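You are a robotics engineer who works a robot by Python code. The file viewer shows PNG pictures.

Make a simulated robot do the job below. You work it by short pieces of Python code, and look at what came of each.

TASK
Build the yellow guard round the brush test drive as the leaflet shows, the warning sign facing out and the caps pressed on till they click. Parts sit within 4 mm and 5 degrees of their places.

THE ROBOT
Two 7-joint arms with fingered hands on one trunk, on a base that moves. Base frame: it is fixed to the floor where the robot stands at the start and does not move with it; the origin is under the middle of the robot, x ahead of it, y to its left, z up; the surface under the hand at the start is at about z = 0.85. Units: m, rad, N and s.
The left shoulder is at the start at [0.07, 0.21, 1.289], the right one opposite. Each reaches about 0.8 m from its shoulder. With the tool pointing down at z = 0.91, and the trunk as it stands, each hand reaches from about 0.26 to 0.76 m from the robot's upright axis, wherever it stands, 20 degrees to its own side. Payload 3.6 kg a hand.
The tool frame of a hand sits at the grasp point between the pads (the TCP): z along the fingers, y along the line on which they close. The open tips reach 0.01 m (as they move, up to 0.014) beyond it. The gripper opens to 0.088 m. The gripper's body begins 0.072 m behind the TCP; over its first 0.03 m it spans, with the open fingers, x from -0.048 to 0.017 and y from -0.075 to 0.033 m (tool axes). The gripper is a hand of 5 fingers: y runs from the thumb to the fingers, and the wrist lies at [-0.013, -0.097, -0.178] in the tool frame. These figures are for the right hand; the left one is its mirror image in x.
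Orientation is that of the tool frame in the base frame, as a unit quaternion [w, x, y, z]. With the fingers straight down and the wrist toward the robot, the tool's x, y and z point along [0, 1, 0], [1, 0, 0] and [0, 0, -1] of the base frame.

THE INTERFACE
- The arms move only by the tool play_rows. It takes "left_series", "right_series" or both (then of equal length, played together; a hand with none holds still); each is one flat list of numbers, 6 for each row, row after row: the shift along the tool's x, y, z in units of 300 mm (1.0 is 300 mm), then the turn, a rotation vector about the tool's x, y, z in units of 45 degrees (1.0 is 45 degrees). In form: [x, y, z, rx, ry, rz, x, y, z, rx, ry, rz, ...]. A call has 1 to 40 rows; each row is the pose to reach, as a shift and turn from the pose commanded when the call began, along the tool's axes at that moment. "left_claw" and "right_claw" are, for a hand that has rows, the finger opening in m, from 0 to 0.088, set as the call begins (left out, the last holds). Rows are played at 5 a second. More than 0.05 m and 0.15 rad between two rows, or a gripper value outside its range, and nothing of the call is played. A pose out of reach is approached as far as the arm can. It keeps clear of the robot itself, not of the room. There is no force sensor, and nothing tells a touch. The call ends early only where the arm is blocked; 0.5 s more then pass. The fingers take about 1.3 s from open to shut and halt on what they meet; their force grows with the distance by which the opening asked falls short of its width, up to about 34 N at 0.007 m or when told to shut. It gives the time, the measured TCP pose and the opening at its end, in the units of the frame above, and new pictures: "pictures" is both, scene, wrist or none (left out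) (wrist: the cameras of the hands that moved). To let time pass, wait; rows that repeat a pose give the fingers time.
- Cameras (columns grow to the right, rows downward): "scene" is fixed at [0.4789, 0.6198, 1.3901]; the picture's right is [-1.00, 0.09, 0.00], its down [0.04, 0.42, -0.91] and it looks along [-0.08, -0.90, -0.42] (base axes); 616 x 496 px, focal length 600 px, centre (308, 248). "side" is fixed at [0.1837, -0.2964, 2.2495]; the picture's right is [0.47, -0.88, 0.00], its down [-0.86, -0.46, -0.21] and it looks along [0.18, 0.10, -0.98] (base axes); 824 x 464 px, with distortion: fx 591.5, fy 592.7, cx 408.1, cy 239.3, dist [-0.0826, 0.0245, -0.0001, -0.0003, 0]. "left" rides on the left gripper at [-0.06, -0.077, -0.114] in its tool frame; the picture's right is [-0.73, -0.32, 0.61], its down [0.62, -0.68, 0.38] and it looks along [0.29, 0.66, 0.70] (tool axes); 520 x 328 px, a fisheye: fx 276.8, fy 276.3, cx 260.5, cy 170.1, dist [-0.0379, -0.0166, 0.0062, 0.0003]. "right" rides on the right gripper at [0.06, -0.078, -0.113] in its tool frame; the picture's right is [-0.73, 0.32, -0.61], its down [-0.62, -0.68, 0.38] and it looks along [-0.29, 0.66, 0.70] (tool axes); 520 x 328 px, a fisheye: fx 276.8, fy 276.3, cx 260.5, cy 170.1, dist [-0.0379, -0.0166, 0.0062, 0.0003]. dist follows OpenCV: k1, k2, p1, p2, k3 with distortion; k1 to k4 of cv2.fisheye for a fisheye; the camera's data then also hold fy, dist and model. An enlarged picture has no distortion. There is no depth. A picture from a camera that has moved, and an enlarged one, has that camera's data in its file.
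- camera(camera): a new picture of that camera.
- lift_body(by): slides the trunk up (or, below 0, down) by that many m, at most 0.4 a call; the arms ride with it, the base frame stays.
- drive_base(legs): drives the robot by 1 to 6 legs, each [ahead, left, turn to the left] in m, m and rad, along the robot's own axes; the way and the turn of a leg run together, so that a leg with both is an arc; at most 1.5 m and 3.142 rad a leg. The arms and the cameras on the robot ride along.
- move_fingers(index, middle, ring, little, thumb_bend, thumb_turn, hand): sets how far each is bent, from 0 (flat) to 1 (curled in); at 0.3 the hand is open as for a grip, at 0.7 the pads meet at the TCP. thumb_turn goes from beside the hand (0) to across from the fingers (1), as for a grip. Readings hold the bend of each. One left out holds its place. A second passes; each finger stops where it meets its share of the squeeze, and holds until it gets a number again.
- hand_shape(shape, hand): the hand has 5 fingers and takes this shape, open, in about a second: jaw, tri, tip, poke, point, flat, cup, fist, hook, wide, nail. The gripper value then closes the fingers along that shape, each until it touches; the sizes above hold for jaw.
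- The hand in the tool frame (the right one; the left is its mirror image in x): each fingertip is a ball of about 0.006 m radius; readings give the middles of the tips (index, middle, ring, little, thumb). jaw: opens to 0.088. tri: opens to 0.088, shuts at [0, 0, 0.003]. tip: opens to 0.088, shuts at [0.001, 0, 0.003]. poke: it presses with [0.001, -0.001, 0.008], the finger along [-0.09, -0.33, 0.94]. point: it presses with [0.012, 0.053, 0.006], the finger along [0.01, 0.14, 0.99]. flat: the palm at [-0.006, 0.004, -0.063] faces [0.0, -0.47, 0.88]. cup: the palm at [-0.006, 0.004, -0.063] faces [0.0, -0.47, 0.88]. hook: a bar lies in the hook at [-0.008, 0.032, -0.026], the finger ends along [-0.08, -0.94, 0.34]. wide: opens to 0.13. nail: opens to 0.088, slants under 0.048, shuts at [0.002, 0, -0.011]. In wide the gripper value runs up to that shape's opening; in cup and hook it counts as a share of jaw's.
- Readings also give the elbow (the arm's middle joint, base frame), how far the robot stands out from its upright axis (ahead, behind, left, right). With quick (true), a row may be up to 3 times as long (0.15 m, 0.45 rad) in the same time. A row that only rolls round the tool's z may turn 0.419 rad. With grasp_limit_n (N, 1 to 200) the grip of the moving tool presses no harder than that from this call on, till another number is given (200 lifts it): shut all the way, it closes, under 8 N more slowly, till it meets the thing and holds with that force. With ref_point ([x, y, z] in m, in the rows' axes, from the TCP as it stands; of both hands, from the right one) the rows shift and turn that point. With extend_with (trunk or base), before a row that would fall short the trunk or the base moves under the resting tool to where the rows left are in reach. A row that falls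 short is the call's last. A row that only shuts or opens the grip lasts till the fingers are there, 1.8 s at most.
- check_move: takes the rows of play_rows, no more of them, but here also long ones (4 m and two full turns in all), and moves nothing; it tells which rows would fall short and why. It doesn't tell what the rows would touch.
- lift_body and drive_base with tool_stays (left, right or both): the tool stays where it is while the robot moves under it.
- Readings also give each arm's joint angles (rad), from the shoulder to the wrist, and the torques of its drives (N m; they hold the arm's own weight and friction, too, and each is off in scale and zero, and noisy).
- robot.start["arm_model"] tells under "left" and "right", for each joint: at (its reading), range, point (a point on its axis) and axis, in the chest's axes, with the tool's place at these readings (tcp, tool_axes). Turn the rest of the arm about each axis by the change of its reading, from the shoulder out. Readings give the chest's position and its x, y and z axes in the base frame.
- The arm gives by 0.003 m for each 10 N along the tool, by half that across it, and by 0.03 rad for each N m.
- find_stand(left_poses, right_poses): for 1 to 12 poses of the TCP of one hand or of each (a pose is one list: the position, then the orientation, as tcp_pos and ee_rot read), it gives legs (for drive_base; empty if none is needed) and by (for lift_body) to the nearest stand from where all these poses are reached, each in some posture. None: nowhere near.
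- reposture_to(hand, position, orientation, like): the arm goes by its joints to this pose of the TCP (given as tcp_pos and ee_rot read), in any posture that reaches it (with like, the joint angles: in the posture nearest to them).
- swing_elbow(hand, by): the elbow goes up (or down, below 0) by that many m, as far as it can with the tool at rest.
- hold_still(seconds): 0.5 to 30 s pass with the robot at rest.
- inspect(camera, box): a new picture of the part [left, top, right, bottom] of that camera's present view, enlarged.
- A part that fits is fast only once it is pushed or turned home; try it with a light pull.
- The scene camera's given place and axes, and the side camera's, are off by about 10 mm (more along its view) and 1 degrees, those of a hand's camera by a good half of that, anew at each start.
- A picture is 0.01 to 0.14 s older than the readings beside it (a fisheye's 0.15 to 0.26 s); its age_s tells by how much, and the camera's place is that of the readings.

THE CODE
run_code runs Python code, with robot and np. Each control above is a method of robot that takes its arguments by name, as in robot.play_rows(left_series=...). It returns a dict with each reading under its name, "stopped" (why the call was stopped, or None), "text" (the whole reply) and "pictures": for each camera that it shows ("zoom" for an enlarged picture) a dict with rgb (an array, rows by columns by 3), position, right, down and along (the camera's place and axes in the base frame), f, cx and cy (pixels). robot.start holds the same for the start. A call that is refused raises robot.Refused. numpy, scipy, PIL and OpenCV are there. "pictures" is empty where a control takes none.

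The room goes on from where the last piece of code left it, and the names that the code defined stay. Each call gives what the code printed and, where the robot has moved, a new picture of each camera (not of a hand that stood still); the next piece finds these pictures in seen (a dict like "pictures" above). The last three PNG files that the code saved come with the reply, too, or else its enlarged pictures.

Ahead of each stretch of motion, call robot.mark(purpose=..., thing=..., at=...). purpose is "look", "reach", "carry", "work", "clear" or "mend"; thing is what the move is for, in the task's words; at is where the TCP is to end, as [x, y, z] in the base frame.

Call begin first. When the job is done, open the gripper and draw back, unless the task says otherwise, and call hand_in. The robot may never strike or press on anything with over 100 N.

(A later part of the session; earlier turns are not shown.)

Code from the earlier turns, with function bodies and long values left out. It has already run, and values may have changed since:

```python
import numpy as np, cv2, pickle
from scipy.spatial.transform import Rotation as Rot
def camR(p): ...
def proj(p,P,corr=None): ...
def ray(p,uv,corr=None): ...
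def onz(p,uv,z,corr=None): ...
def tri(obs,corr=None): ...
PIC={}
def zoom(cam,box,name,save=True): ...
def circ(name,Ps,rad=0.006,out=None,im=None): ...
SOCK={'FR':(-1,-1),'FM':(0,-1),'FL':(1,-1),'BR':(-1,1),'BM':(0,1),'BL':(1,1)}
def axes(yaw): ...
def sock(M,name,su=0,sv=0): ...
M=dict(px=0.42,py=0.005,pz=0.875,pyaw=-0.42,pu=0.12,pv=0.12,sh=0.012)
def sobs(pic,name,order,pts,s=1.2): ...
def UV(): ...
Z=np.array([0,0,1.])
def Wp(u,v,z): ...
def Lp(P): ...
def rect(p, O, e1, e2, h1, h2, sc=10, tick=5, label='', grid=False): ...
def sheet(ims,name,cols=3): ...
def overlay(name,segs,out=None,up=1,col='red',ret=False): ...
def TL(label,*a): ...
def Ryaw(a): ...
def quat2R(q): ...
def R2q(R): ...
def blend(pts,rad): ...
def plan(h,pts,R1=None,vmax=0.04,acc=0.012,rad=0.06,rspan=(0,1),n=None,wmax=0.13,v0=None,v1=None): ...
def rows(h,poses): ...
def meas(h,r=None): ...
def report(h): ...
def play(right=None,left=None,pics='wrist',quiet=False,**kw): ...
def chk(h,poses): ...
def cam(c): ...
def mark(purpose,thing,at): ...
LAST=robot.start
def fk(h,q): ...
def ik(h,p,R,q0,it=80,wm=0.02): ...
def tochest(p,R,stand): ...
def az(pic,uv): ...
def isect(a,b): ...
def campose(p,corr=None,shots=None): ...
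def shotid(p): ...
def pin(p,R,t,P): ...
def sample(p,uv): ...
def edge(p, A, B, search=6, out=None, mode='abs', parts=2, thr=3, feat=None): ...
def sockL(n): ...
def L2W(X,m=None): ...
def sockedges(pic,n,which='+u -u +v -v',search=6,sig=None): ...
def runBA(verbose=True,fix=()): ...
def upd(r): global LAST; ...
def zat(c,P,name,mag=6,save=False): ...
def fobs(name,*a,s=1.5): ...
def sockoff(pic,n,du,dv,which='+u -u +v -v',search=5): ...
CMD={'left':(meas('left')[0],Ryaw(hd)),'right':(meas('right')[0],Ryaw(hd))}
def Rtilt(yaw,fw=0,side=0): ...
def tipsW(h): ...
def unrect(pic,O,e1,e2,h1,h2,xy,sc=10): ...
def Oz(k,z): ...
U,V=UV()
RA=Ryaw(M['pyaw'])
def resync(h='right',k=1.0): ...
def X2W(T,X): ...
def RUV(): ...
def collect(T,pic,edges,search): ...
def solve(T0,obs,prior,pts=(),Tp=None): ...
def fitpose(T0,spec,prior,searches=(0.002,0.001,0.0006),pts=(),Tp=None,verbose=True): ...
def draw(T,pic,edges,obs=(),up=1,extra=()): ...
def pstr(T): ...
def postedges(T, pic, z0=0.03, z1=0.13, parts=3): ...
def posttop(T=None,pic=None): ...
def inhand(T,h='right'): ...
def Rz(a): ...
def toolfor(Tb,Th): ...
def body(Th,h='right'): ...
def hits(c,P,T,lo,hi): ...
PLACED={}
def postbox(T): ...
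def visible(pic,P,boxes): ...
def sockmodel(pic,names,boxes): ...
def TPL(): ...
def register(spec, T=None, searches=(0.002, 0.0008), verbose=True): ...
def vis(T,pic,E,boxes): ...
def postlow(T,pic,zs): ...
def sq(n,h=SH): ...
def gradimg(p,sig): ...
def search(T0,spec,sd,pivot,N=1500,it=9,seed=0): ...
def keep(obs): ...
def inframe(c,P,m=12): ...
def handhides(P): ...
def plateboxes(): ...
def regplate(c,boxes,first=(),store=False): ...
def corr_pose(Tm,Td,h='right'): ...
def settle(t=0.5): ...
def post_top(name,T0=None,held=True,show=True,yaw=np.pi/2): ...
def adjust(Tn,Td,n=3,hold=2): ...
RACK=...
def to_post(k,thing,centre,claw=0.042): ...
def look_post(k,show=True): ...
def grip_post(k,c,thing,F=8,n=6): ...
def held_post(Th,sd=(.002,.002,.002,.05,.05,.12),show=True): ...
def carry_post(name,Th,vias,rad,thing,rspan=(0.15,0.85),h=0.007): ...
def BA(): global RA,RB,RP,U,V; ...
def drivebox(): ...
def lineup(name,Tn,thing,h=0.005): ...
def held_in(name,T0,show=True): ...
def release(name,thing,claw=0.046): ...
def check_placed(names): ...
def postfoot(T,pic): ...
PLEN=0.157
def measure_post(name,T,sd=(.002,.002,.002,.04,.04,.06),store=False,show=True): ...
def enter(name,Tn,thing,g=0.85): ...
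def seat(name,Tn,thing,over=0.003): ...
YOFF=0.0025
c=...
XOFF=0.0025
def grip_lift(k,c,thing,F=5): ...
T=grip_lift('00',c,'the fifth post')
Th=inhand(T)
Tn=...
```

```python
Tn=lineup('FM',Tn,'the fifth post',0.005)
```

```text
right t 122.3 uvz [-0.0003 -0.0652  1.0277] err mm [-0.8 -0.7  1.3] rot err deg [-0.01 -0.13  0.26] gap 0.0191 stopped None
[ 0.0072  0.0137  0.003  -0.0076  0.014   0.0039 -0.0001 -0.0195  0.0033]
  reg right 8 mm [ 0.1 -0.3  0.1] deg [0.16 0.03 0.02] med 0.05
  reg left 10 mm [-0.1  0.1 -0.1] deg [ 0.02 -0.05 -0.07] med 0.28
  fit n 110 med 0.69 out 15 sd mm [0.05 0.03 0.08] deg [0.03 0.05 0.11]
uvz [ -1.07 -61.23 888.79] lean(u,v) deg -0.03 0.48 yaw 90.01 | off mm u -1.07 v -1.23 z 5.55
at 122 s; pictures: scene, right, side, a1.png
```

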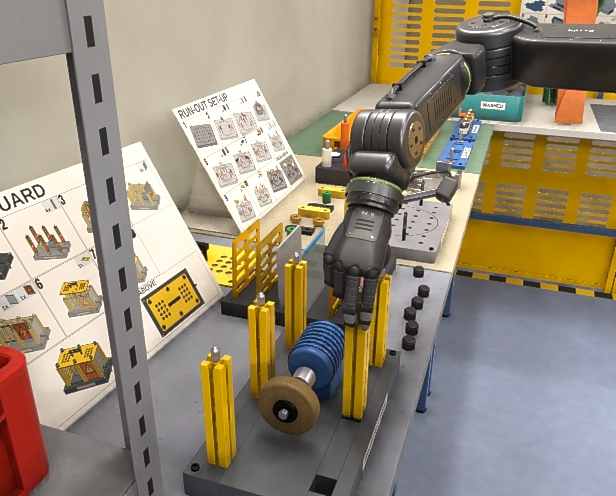

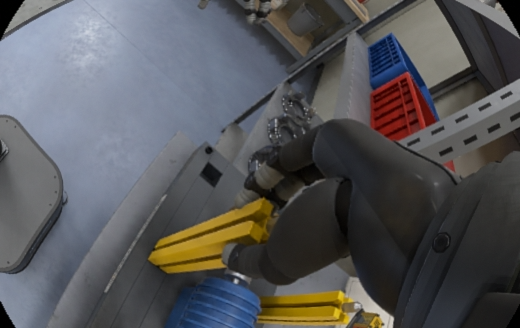

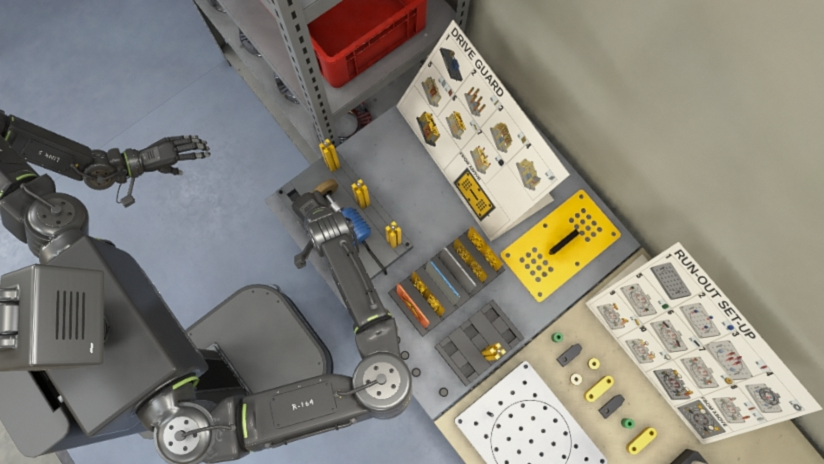

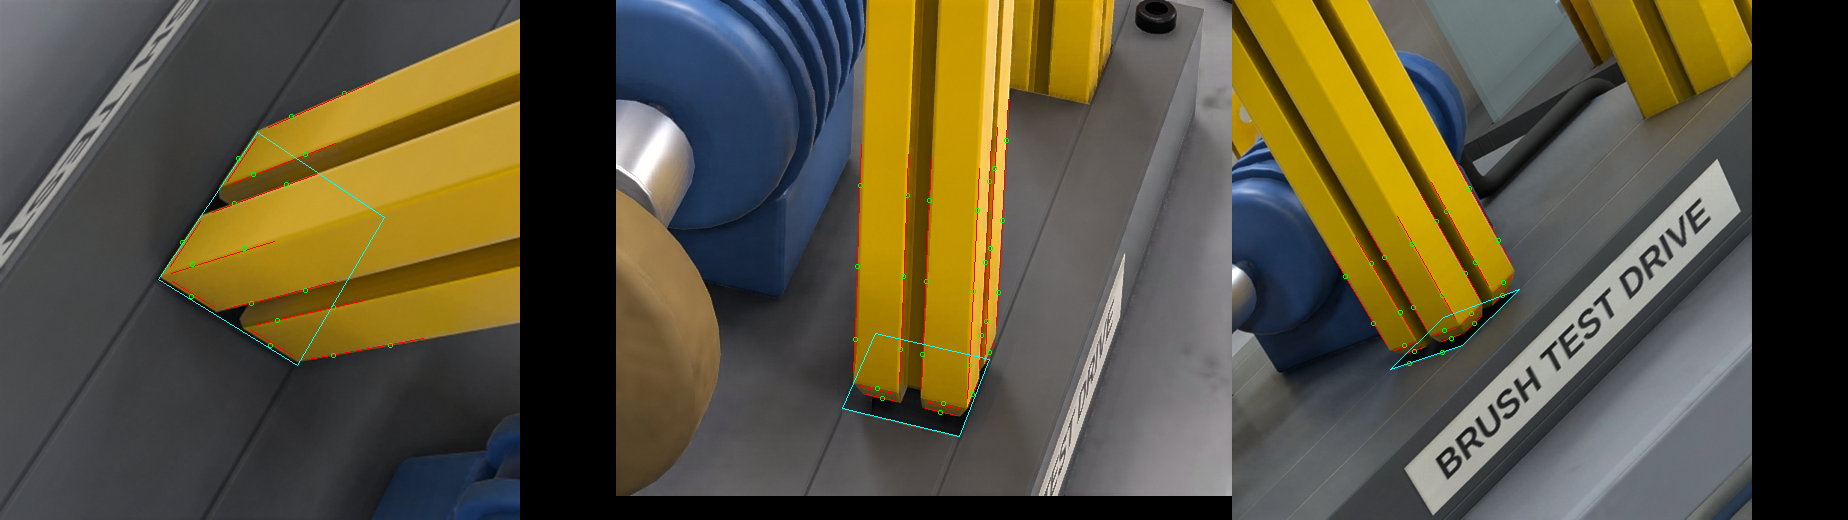

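```python
Tn=enter('FM',Tn,'the fifth post')
if (Tn[0]-sock(M,'FM'))[2]<-0.002:
    Tn=seat('FM',Tn,'the fifth post',0.004)
```

```text
right t 123.8 uvz [-0.0002 -0.0621  1.0172] err mm [-1.6  1.3  0.3] rot err deg [-0.01 -0.13  0.26] gap 0.0191 stopped None
[ 0.0072  0.0137  0.003  -0.0076  0.014   0.0039 -0.0001 -0.0195  0.0033] [11.05, 0.44, 10.02, 0.58, 0.18, 0.79, 0.05]
  fit n 53 med 0.93 out 8 sd mm [0.11 0.05 0.16] deg [0.04 0.06 0.19]
uvz [  0.42 -59.81 875.33] lean(u,v) deg -0.45 0.65 yaw 89.84 | off mm u 0.42 v 0.19 z -7.91 top [  -0.8  -58.  1032.3]
right t 125.5 uvz [ 0.0016 -0.063   0.9969] err mm [-0.3  1.6  2.1] rot err deg [-0.01 -0.13  0.26] gap 0.0191 stopped None
[ 0.0072  0.0137  0.003  -0.0073  0.0133  0.0023 -0.0002 -0.0181  0.0026] [9.88, 0.5, 8.05, 0.11, 0.19, 0.33, 0.0]
  fit n 48 med 0.97 out 4 sd mm [0.14 0.07 0.21] deg [0.05 0.1  0.19]
uvz [  1.36 -60.61 857.22] lean(u,v) deg 0.17 -0.08 yaw 89.91 | off mm u 1.36 v -0.61 z -26.02 top [   1.8  -60.8 1014.2]
at 126 s; pictures: scene, right, side, a1.png
```

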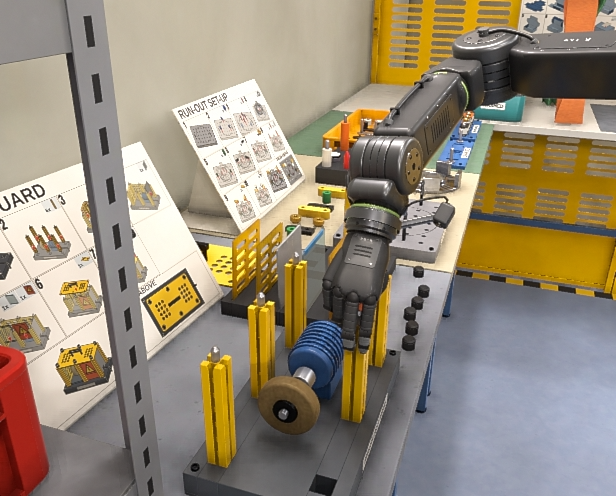

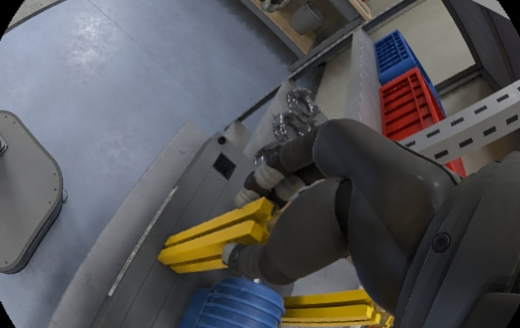

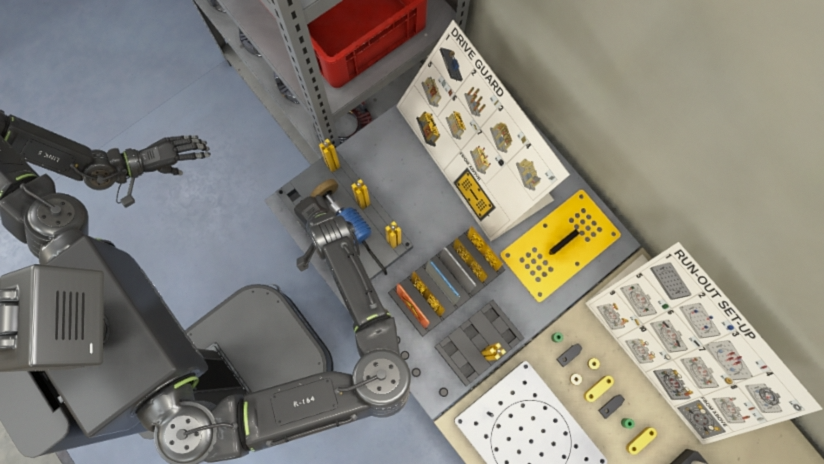

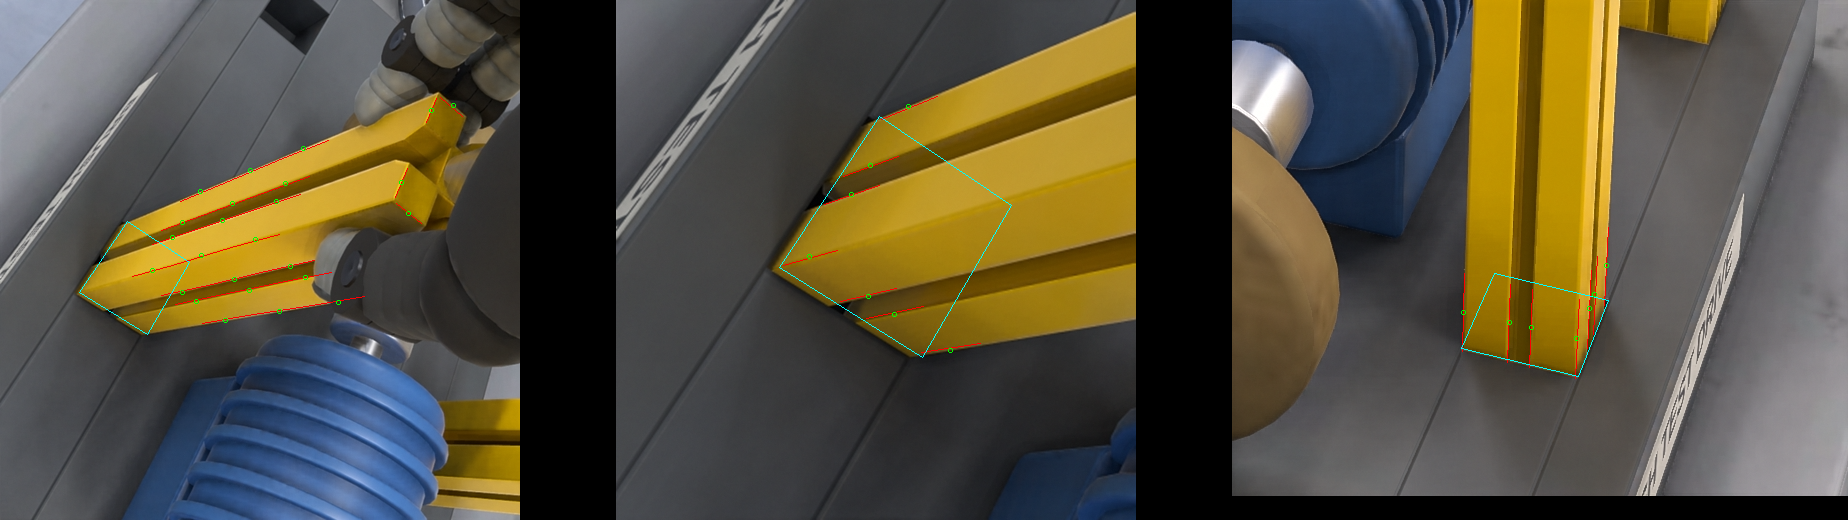

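```python
release('FM','the fifth post')
if LAST['right_finger_gap']<0.042: r=settle(); print(r['right_finger_gap'])
XOFF=0.003; YOFF=0.002
if LAST['right_finger_gap']>0.042:
    to_post('11','the sixth post',sock(M,'FM'),0.046)
    T,c=look_post('11'); check_placed(['FM','FR'])
```

```text
gap 0.0447
right t 132.9 uvz [-0.4553  0.0729  0.9946] err mm [-0.7  0.9 -1.4] rot err deg [-0.1  -0.06 -0.14] gap 0.0457 stopped None
  fit n 23 med 0.77 out 0 sd mm [0.35 0.31 0.41] deg [0.13 0.15 0.3 ]
uvz [-457.43   70.73  858.22] lean(u,v) deg 0.20 -0.10 yaw -0.81 post in tool mm [-1.71 -2.4   1.38]
FM uvz [ -0.09 -60.3  858.16] lean(u,v) deg 0.02 0.03 yaw 0.09 top [  -0.   -60.2 1015.2]
FR uvz [-120.24  -59.98  858.  ] lean(u,v) deg 0.28 0.08 yaw 0.04 top [-119.5  -59.8 1015. ]
at 133 s; pictures: scene, right, side, a1.png, a2.png
```

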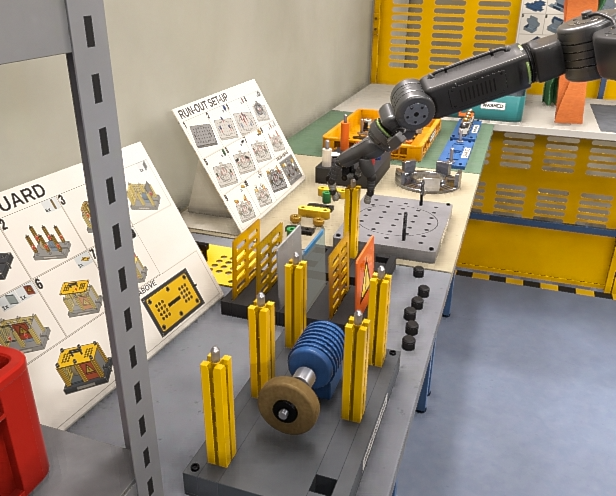

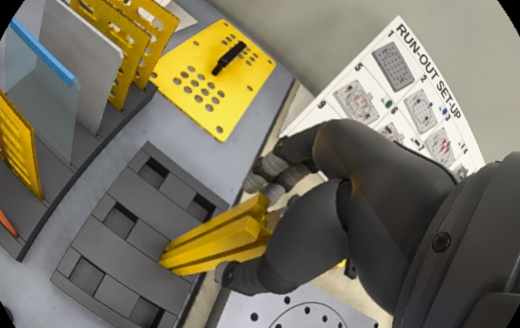

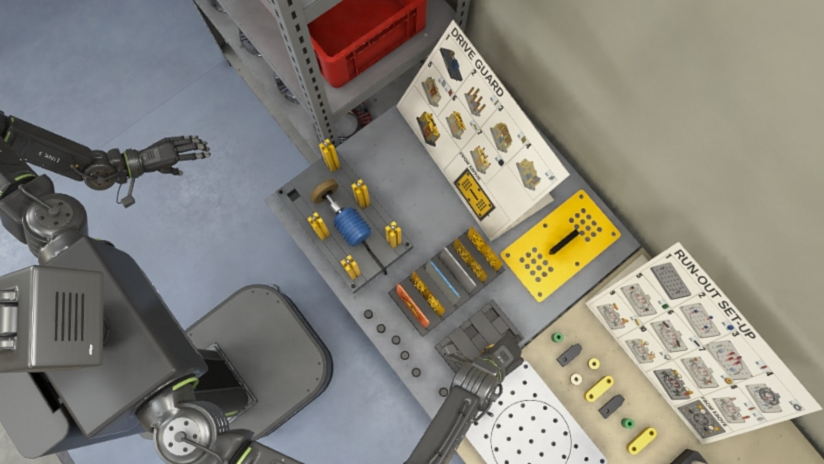

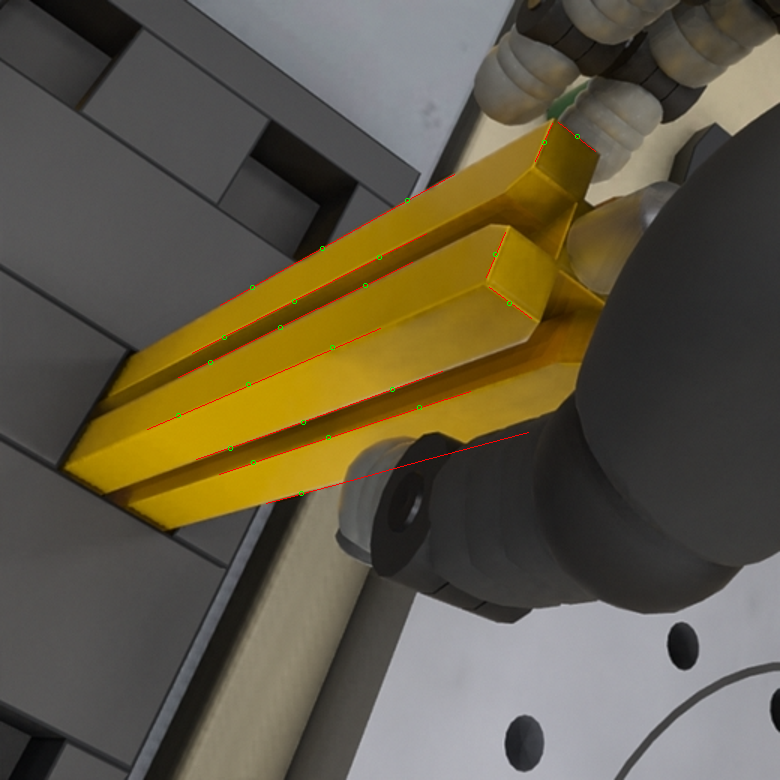

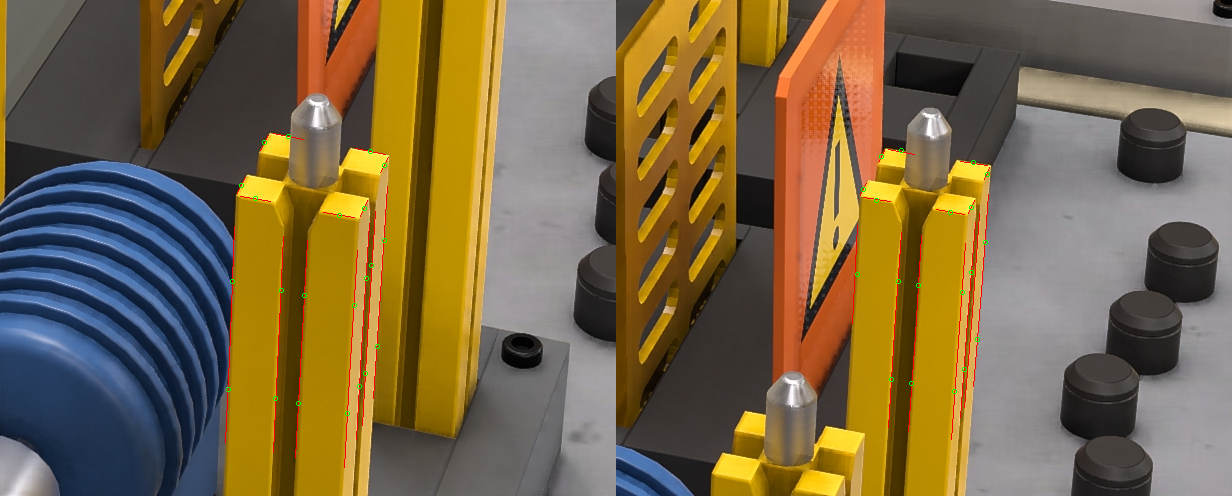

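```python
XOFF=0.0024
T=grip_lift('11',c,'the sixth post',5.5)
Th=inhand(T); print(np.round(Th[0]*1e3,1))
if abs(Th[0][0])<0.012 and abs(Th[0][1])<0.012 and Th[0][2]<0.143:
    Tn=carry_post('FL',Th,[(-0.39,-0.065,0.925),(-0.14,-0.125,0.925),(0.06,-0.122,0.925),(0.12,-0.06,0.92)],[0.06,0.06,0.04,0.025],'the sixth post',rspan=(0.08,0.65))
```

```text
right t 135.3 uvz [-0.455   0.072   0.9954] err mm [-1.1  0.4 -0.6] rot err deg [-0.1  -0.06 -0.14] gap 0.0175 stopped None
[ 0.0078  0.0137  0.0048 -0.0069  0.014   0.0044  0.0005 -0.0194  0.0031]
right t 137.0 uvz [-0.4543  0.0727  1.0455] err mm [-0.4  1.1 -0.5] rot err deg [-0.1  -0.06 -0.14] gap 0.0173 stopped None
[ 0.0078  0.0137  0.0048 -0.0069  0.014   0.0044  0.0005 -0.0194  0.0031]
  fit n 48 med 0.35 out 1 sd mm [0.07 0.07 0.28] deg [0.04 0.06 0.15]
uvz [-455.58   70.23  908.64] lean(u,v) deg -0.64 -0.56 yaw -1.19
tips in post frame [ 17.3  10.9 131.8  17.8  -3.8 132.4 -15.7   3.  133.9]
[ -1.2  -2.7 136.9]
right t 143.6 uvz [ 0.1244 -0.0617  1.0278] err mm [0.7 1.2 0.8] rot err deg [-0.02 -0.21 -0.05] gap 0.0163 stopped None
27 [ 0.0079  0.0138  0.003  -0.0069  0.014   0.0044  0.0005 -0.0194  0.0031]
  reg right 0 mm [0. 0. 0.] deg [0. 0. 0.] med None
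  reg left 2 mm [-0.  -0.1 -0. ] deg [ 0.04  0.   -0.02] med 0.08
  fit n 87 med 1.06 out 22 sd mm [0.04 0.04 0.06] deg [0.04 0.05 0.13]
uvz [120.67 -64.01 889.89] lean(u,v) deg 0.94 2.54 yaw 90.07 | off mm u 0.67 v -4.01 z 6.65
at 144 s; pictures: scene, right, side, a1.png
```

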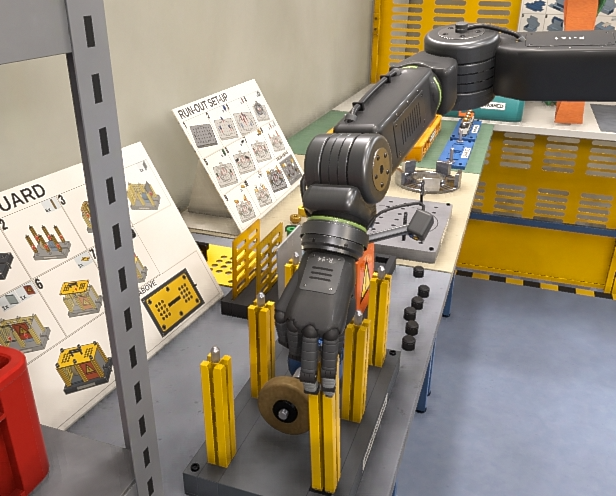

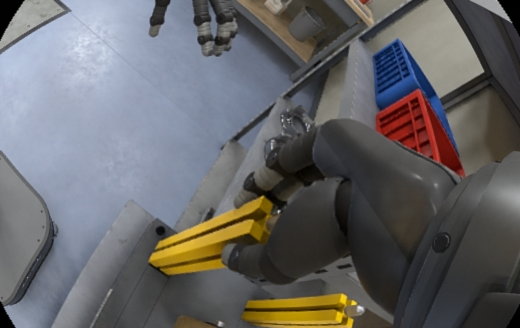

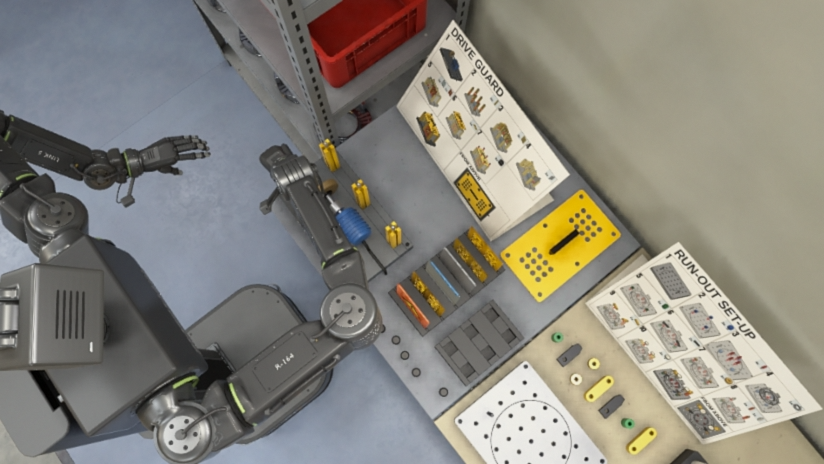

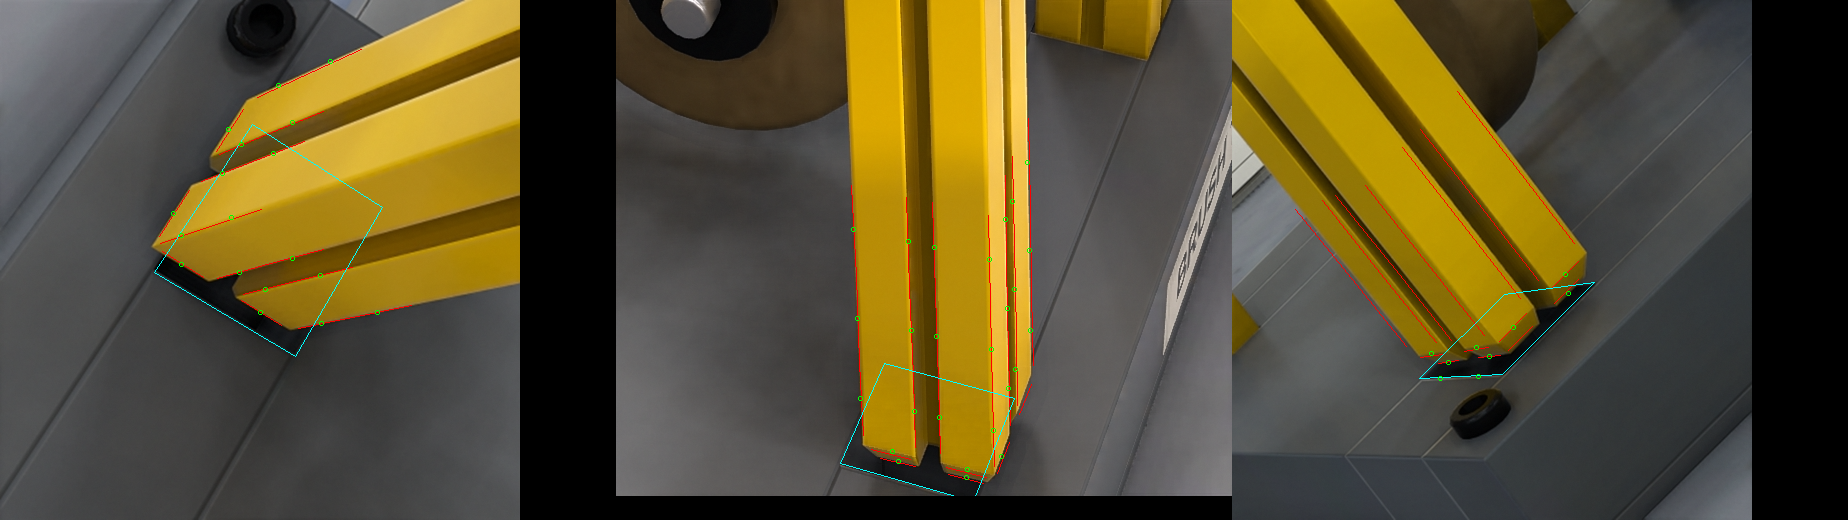

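```python
print(Lp(onz(PIC['s1'],(621,285),M['pz'])),Lp(onz(PIC['s1'],(424,437),M['pz'])),Lp(onz(PIC['l1'],(368,246),M['pz'])),Lp(onz(PIC['r1'],(250,175),M['pz'])))
PL,PW=0.155,0.090
def toplate(T,E):
    Tp=TPL(); f=lambda X:Tp[1].T@(X2W(T,X)-Tp[0])
    return [(f(e[0]),f(e[1]))+tuple(e[2:]) for e in E]
def regplate(c,boxes,first=(),store=False):
    sp=[]
    for n,s in first:
        E=sockmodel(n,[s],boxes); i,j=SOCK[s]
        if i: E+=vis(TPL(),n,[([j*0.055+a,i*PL,0],[j*0.055+a+0.012,i*PL,0],dict(parts=1,thr=2)) for a in(-0.02,-0.006,0.008)],boxes)
        sp.append((n,E))
    for n in SOCK:
        if n in[s for _,s in first]: continue
        P=sock(M,n)+(0.03*Z if n in PLACED else 0)
        if not inframe(c,P) or (c=='right' and handhides(P)): continue
        nm='reg'+c+n
        if n in PLACED:
            if store: continue
            zat(c,P,nm,7); T=PLACED[n]; ob=[b for b in boxes if b[0] is not T]
            sp.append((nm,toplate(T,vis(T,nm,postlow(T,nm,[.032,.055,.08]),ob))))
        else:
            zat(c,P,nm,10); sp.append((nm,sockmodel(nm,[n],boxes)))
    if not sp: return []
    o=register(sp,searches=(0.0016,0.001,0.0007))
    if store: keep(o)
    return o
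def postbox(T,m=0.0128): return (T,[-m,-m,-0.004],[m,m,0.175])
PLACED['BM']=(PLACED['BM'][0],Rz(np.radians(-1.24))@RUV())
Tn=measure_post('FL',Tn,(.001,.001,.002,.01,.01,.02),show=False)
Tn=lineup('FL',Tn,'the sixth post',0.005)
```

```text
[-0.1578  0.0882  0.8832] [-0.1576 -0.0894  0.8832] [-0.154  -0.0892  0.8832] [-0.1559  0.09    0.8832]
  reg right 16 mm [0.1 0.7 0.1] deg [ 0.09  0.02 -0.1 ] med 0.14
  reg left 35 mm [-0.  -0.  -0.3] deg [ 0.01 -0.11 -0.09] med 0.43
  fit n 112 med 0.41 out 5 sd mm [0.03 0.02 0.05] deg [0.02 0.03 0.08]
uvz [120.36 -63.63 890.05] lean(u,v) deg 0.96 2.43 yaw 90.78 | off mm u 0.36 v -3.63 z 6.81
right t 144.9 uvz [ 0.121  -0.064   1.0259] err mm [-0.2  1.1  0.7] rot err deg [ 0.07 -0.04  0.04] gap 0.0163 stopped None
[ 0.0079  0.0138  0.003  -0.0069  0.014   0.0044  0.0005 -0.0194  0.0031]
  reg right 14 mm [ 0.1  0.6 -0.2] deg [-0.01  0.06  0.03] med 0.2
  reg left 35 mm [-0.3  0.1 -0.1] deg [ 0.02 -0.05 -0.07] med 0.39
  fit n 113 med 1.36 out 15 sd mm [0.05 0.04 0.06] deg [0.04 0.05 0.12]
uvz [118.67 -61.85 888.03] lean(u,v) deg 0.09 0.60 yaw 90.37 | off mm u -1.33 v -1.85 z 4.79
at 145 s; pictures: scene, right, side, a1.png
```

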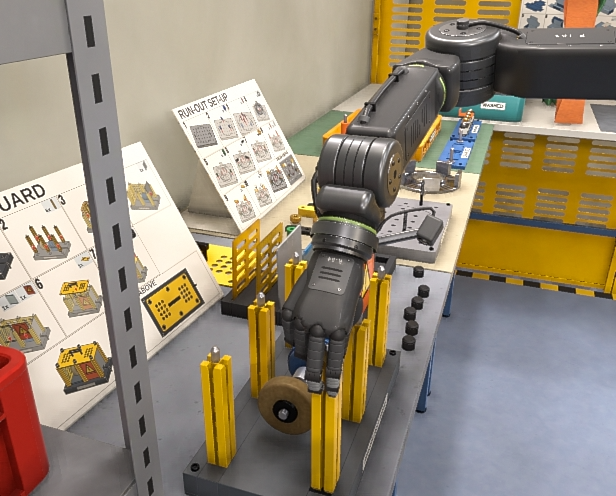

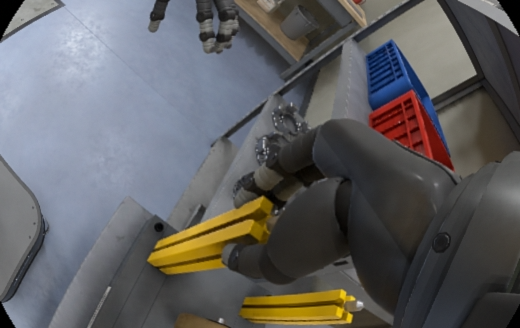

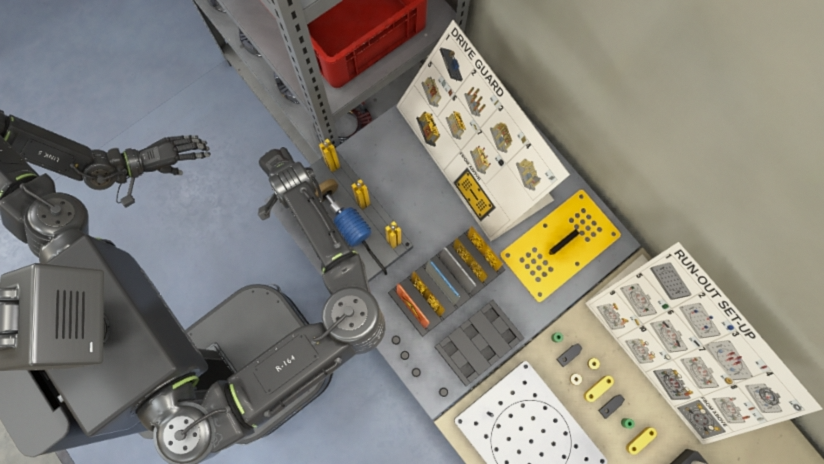

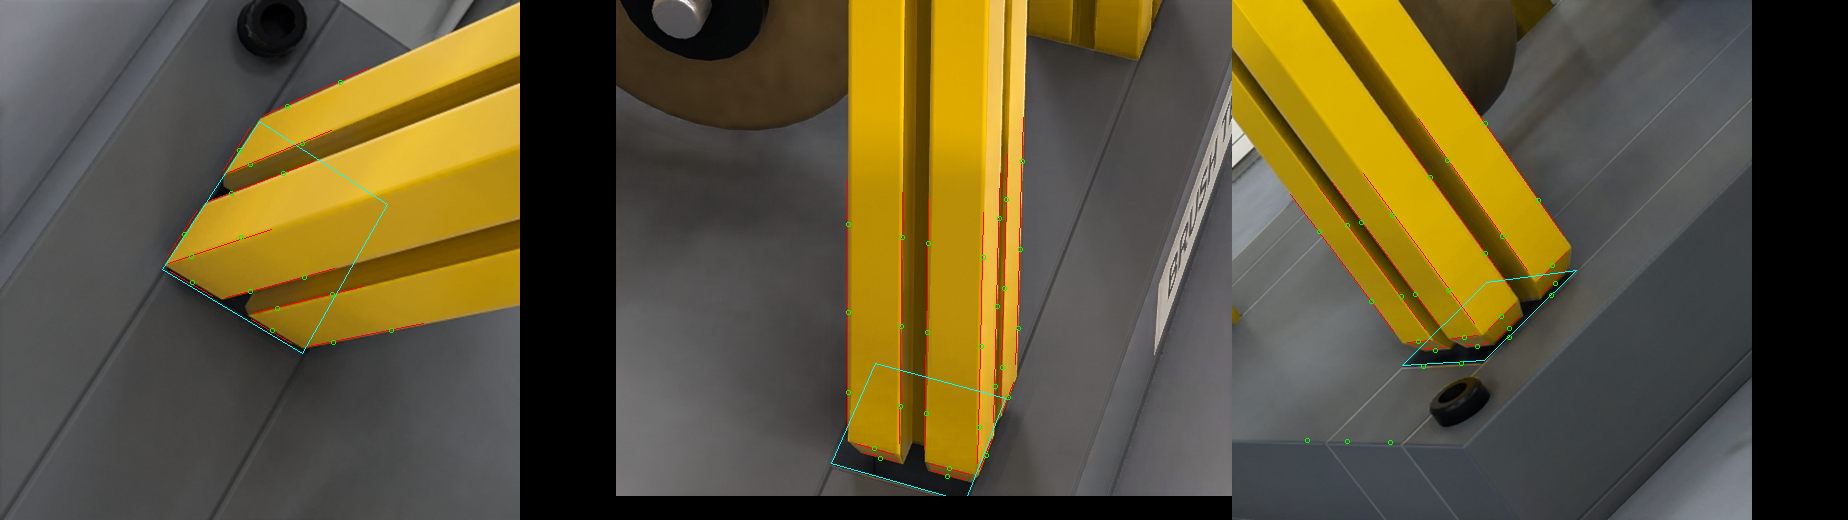

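```python
Tn=enter('FL',Tn,'the sixth post')
if (Tn[0]-sock(M,'FL'))[2]<-0.002:
    Tn=seat('FL',Tn,'the sixth post',0.005)
```

```text
right t 146.4 uvz [ 0.1214 -0.0632  1.0176] err mm [-0.9  0.3  1.2] rot err deg [ 0.07 -0.05  0.15] gap 0.0163 stopped None
[ 0.0079  0.0138  0.003  -0.0069  0.014   0.0044  0.0005 -0.0194  0.0031] [11.19, 0.53, 10.08, -0.5, 0.13, 0.9, 0.02]
  fit n 53 med 0.28 out 0 sd mm [0.06 0.04 0.12] deg [0.03 0.04 0.12]
uvz [120.9  -60.65 880.66] lean(u,v) deg 0.12 0.35 yaw 90.19 | off mm u 0.90 v -0.65 z -2.58 top [ 121.2  -59.7 1037.7]
right t 148.1 uvz [ 0.1214 -0.0626  0.9918] err mm [-0.1  1.1  3.8] rot err deg [-0.04 -0.02  0.01] gap 0.0169 stopped None
[ 0.0079  0.0138  0.003  -0.0077  0.0135  0.004   0.0011 -0.0189  0.0026] [9.58, 0.55, 6.44, -0.31, 0.02, 0.08, -0.04]
  fit n 46 med 0.87 out 2 sd mm [0.1  0.06 0.16] deg [0.04 0.07 0.15]
uvz [120.37 -60.32 856.9 ] lean(u,v) deg -0.03 0.08 yaw 89.54 | off mm u 0.37 v -0.32 z -26.34 top [ 120.3  -60.1 1013.9]
at 148 s; pictures: scene, right, side, a1.png
```

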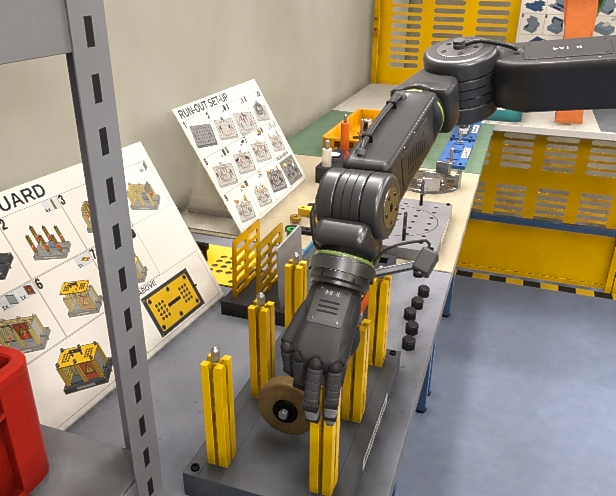

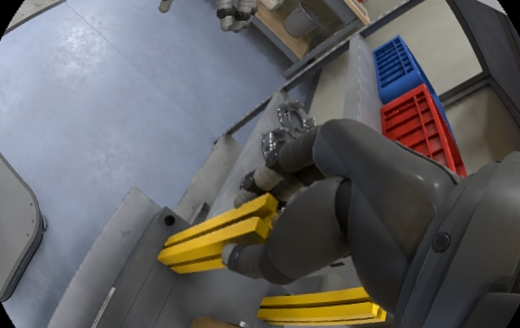

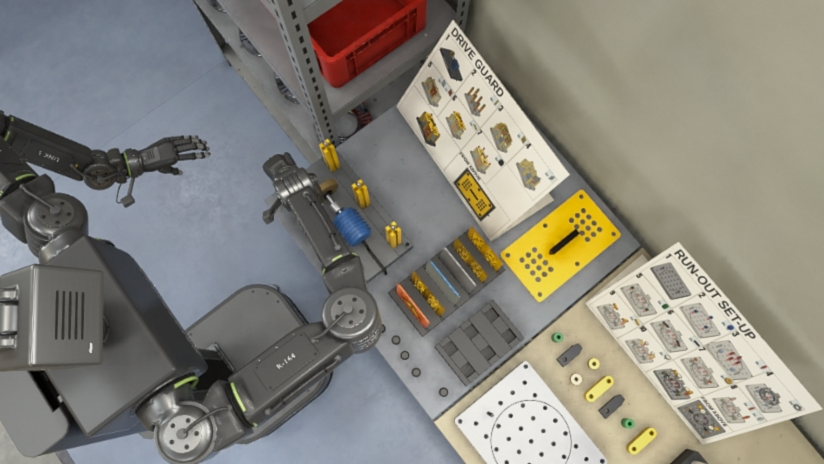

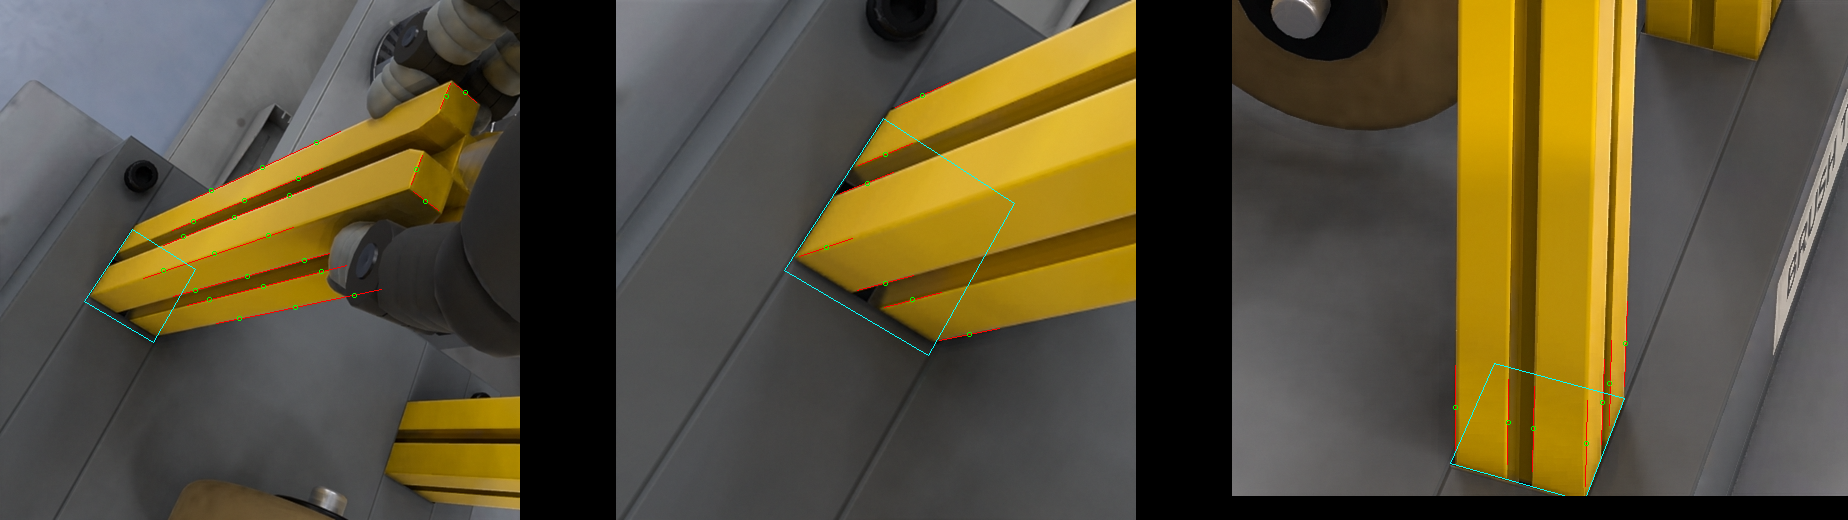

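```python
PAN={'sign':(-0.0075,0.0055),'y1':(0.0355,0.0055),'win':(0.0785,0.0055),'grey':(0.1215,0.0055),'y2':(0.1645,-0.0044),'y3':(0.2075,-0.0044)}
def pan0(k):
    v,l=PAN[k]; return (Wp(-0.2695,v,0.855),RUV()@Rot.from_rotvec([0,l/0.129,0]).as_matrix())
zat('scene',Wp(-0.27,0.2,0.93),'pc3',5); zat('scene',Wp(-0.27,0.035,0.93),'pc1',5)
ims=[]
for n,k in [('pc3','y3'),('r_panB','y2'),('pc1','y1')]:
    T_=pan0(k); ims.append(rect(n,X2W(T_,[-0.0017,0,0.075]),-T_[1][:,1],T_[1][:,2],60,62,4.5,label=n))
sheet(ims,'a1')
ims=[]
for k in['y3','y2','grey','win','y1','sign']:
    T_=pan0(k); P=X2W(T_,[0,0,0.129]); zat('side',P,'ps'+k,6); ims.append(rect('ps'+k,P,-U,V,62,10,9,label=k))
sheet(ims,'a2',1)
```

```text
at 148 s; pictures: a1.png, a2.png
```

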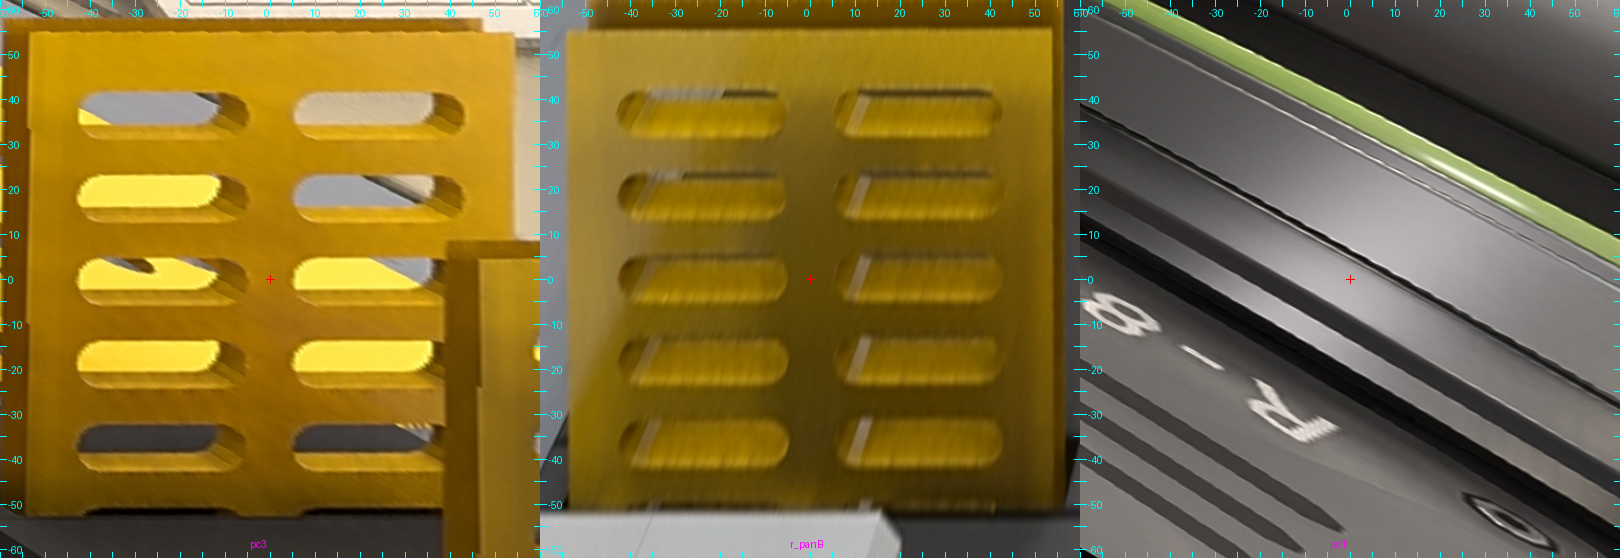

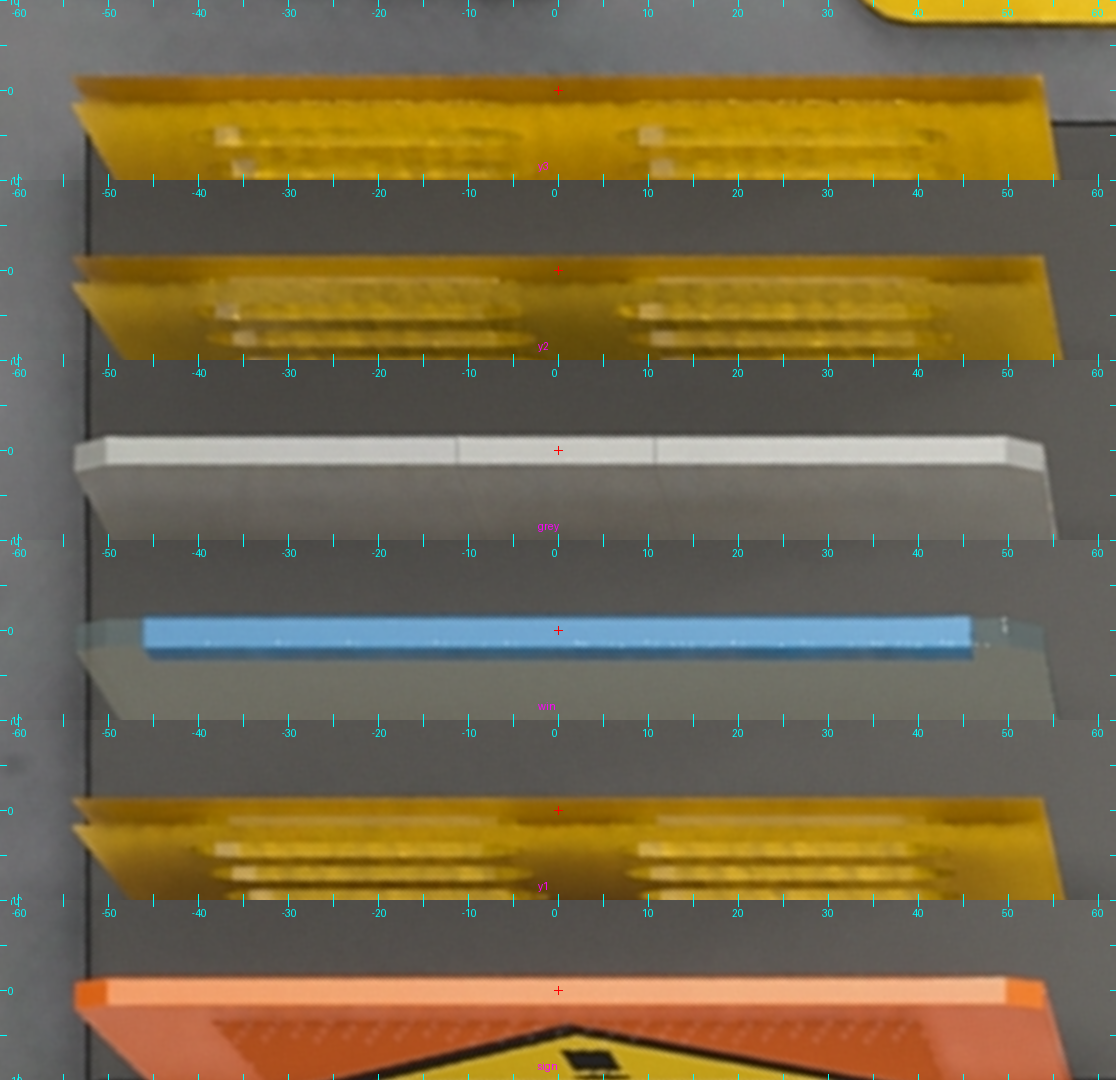

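```python
release('FL','the sixth post')
if LAST['right_finger_gap']<0.042: r=settle(); print(r['right_finger_gap'])
PHT=0.130; PHW=0.054; PTH=0.0015; GZ=0.976
def to_panel(k,thing,centre,up=1.075,claw0=None):
    tgt=Wp(-0.2695,PAN[k][0]+0.001,GZ)
    p0=CMD['right'][0]; a=centre.copy(); a[2]=up; b=tgt.copy(); b[2]=up-0.01
    m=centre.copy(); m[2]=p0[2]+0.012
    ps=plan('right',[m,a,b,tgt],RA,vmax=0.04,rad=[0.01,0.03,0.04],rspan=(0.2,0.8),v1=0.007)
    t=chk('right',ps)
    if not t.startswith('every'): print(t); return
    mark('reach',thing,tgt)
    if claw0:
        i=next(i for i,(p,R) in enumerate(ps) if p[2]>1.05)+1
        play(ps[:i],pics='none',quiet=True); ps=ps[i:]
    r=play(ps+ps[-1:]*2,pics='none',right_claw=0.024)
to_panel('y3','the first yellow panel',sock(M,'FL'),1.085,True)
check_placed(['FL'])
zat('right',X2W(pan0('y3'),[0,0,0.08]),'a1',2.5,True); zat('scene',meas('right')[0]-0.01*Z,'a3',6,True)
```

```text
gap 0.0457
right t 155.7 uvz [-0.2699  0.209   0.9765] err mm [-0.4  0.5  0.5] rot err deg [-0.    0.    0.17] gap 0.0224 stopped None
FL uvz [119.98 -60.18 858.13] lean(u,v) deg -0.11 -0.02 yaw -0.11 top [ 119.7  -60.2 1015.1]
at 156 s; pictures: scene, right, side, a2.png, a1.png, a3.png
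```

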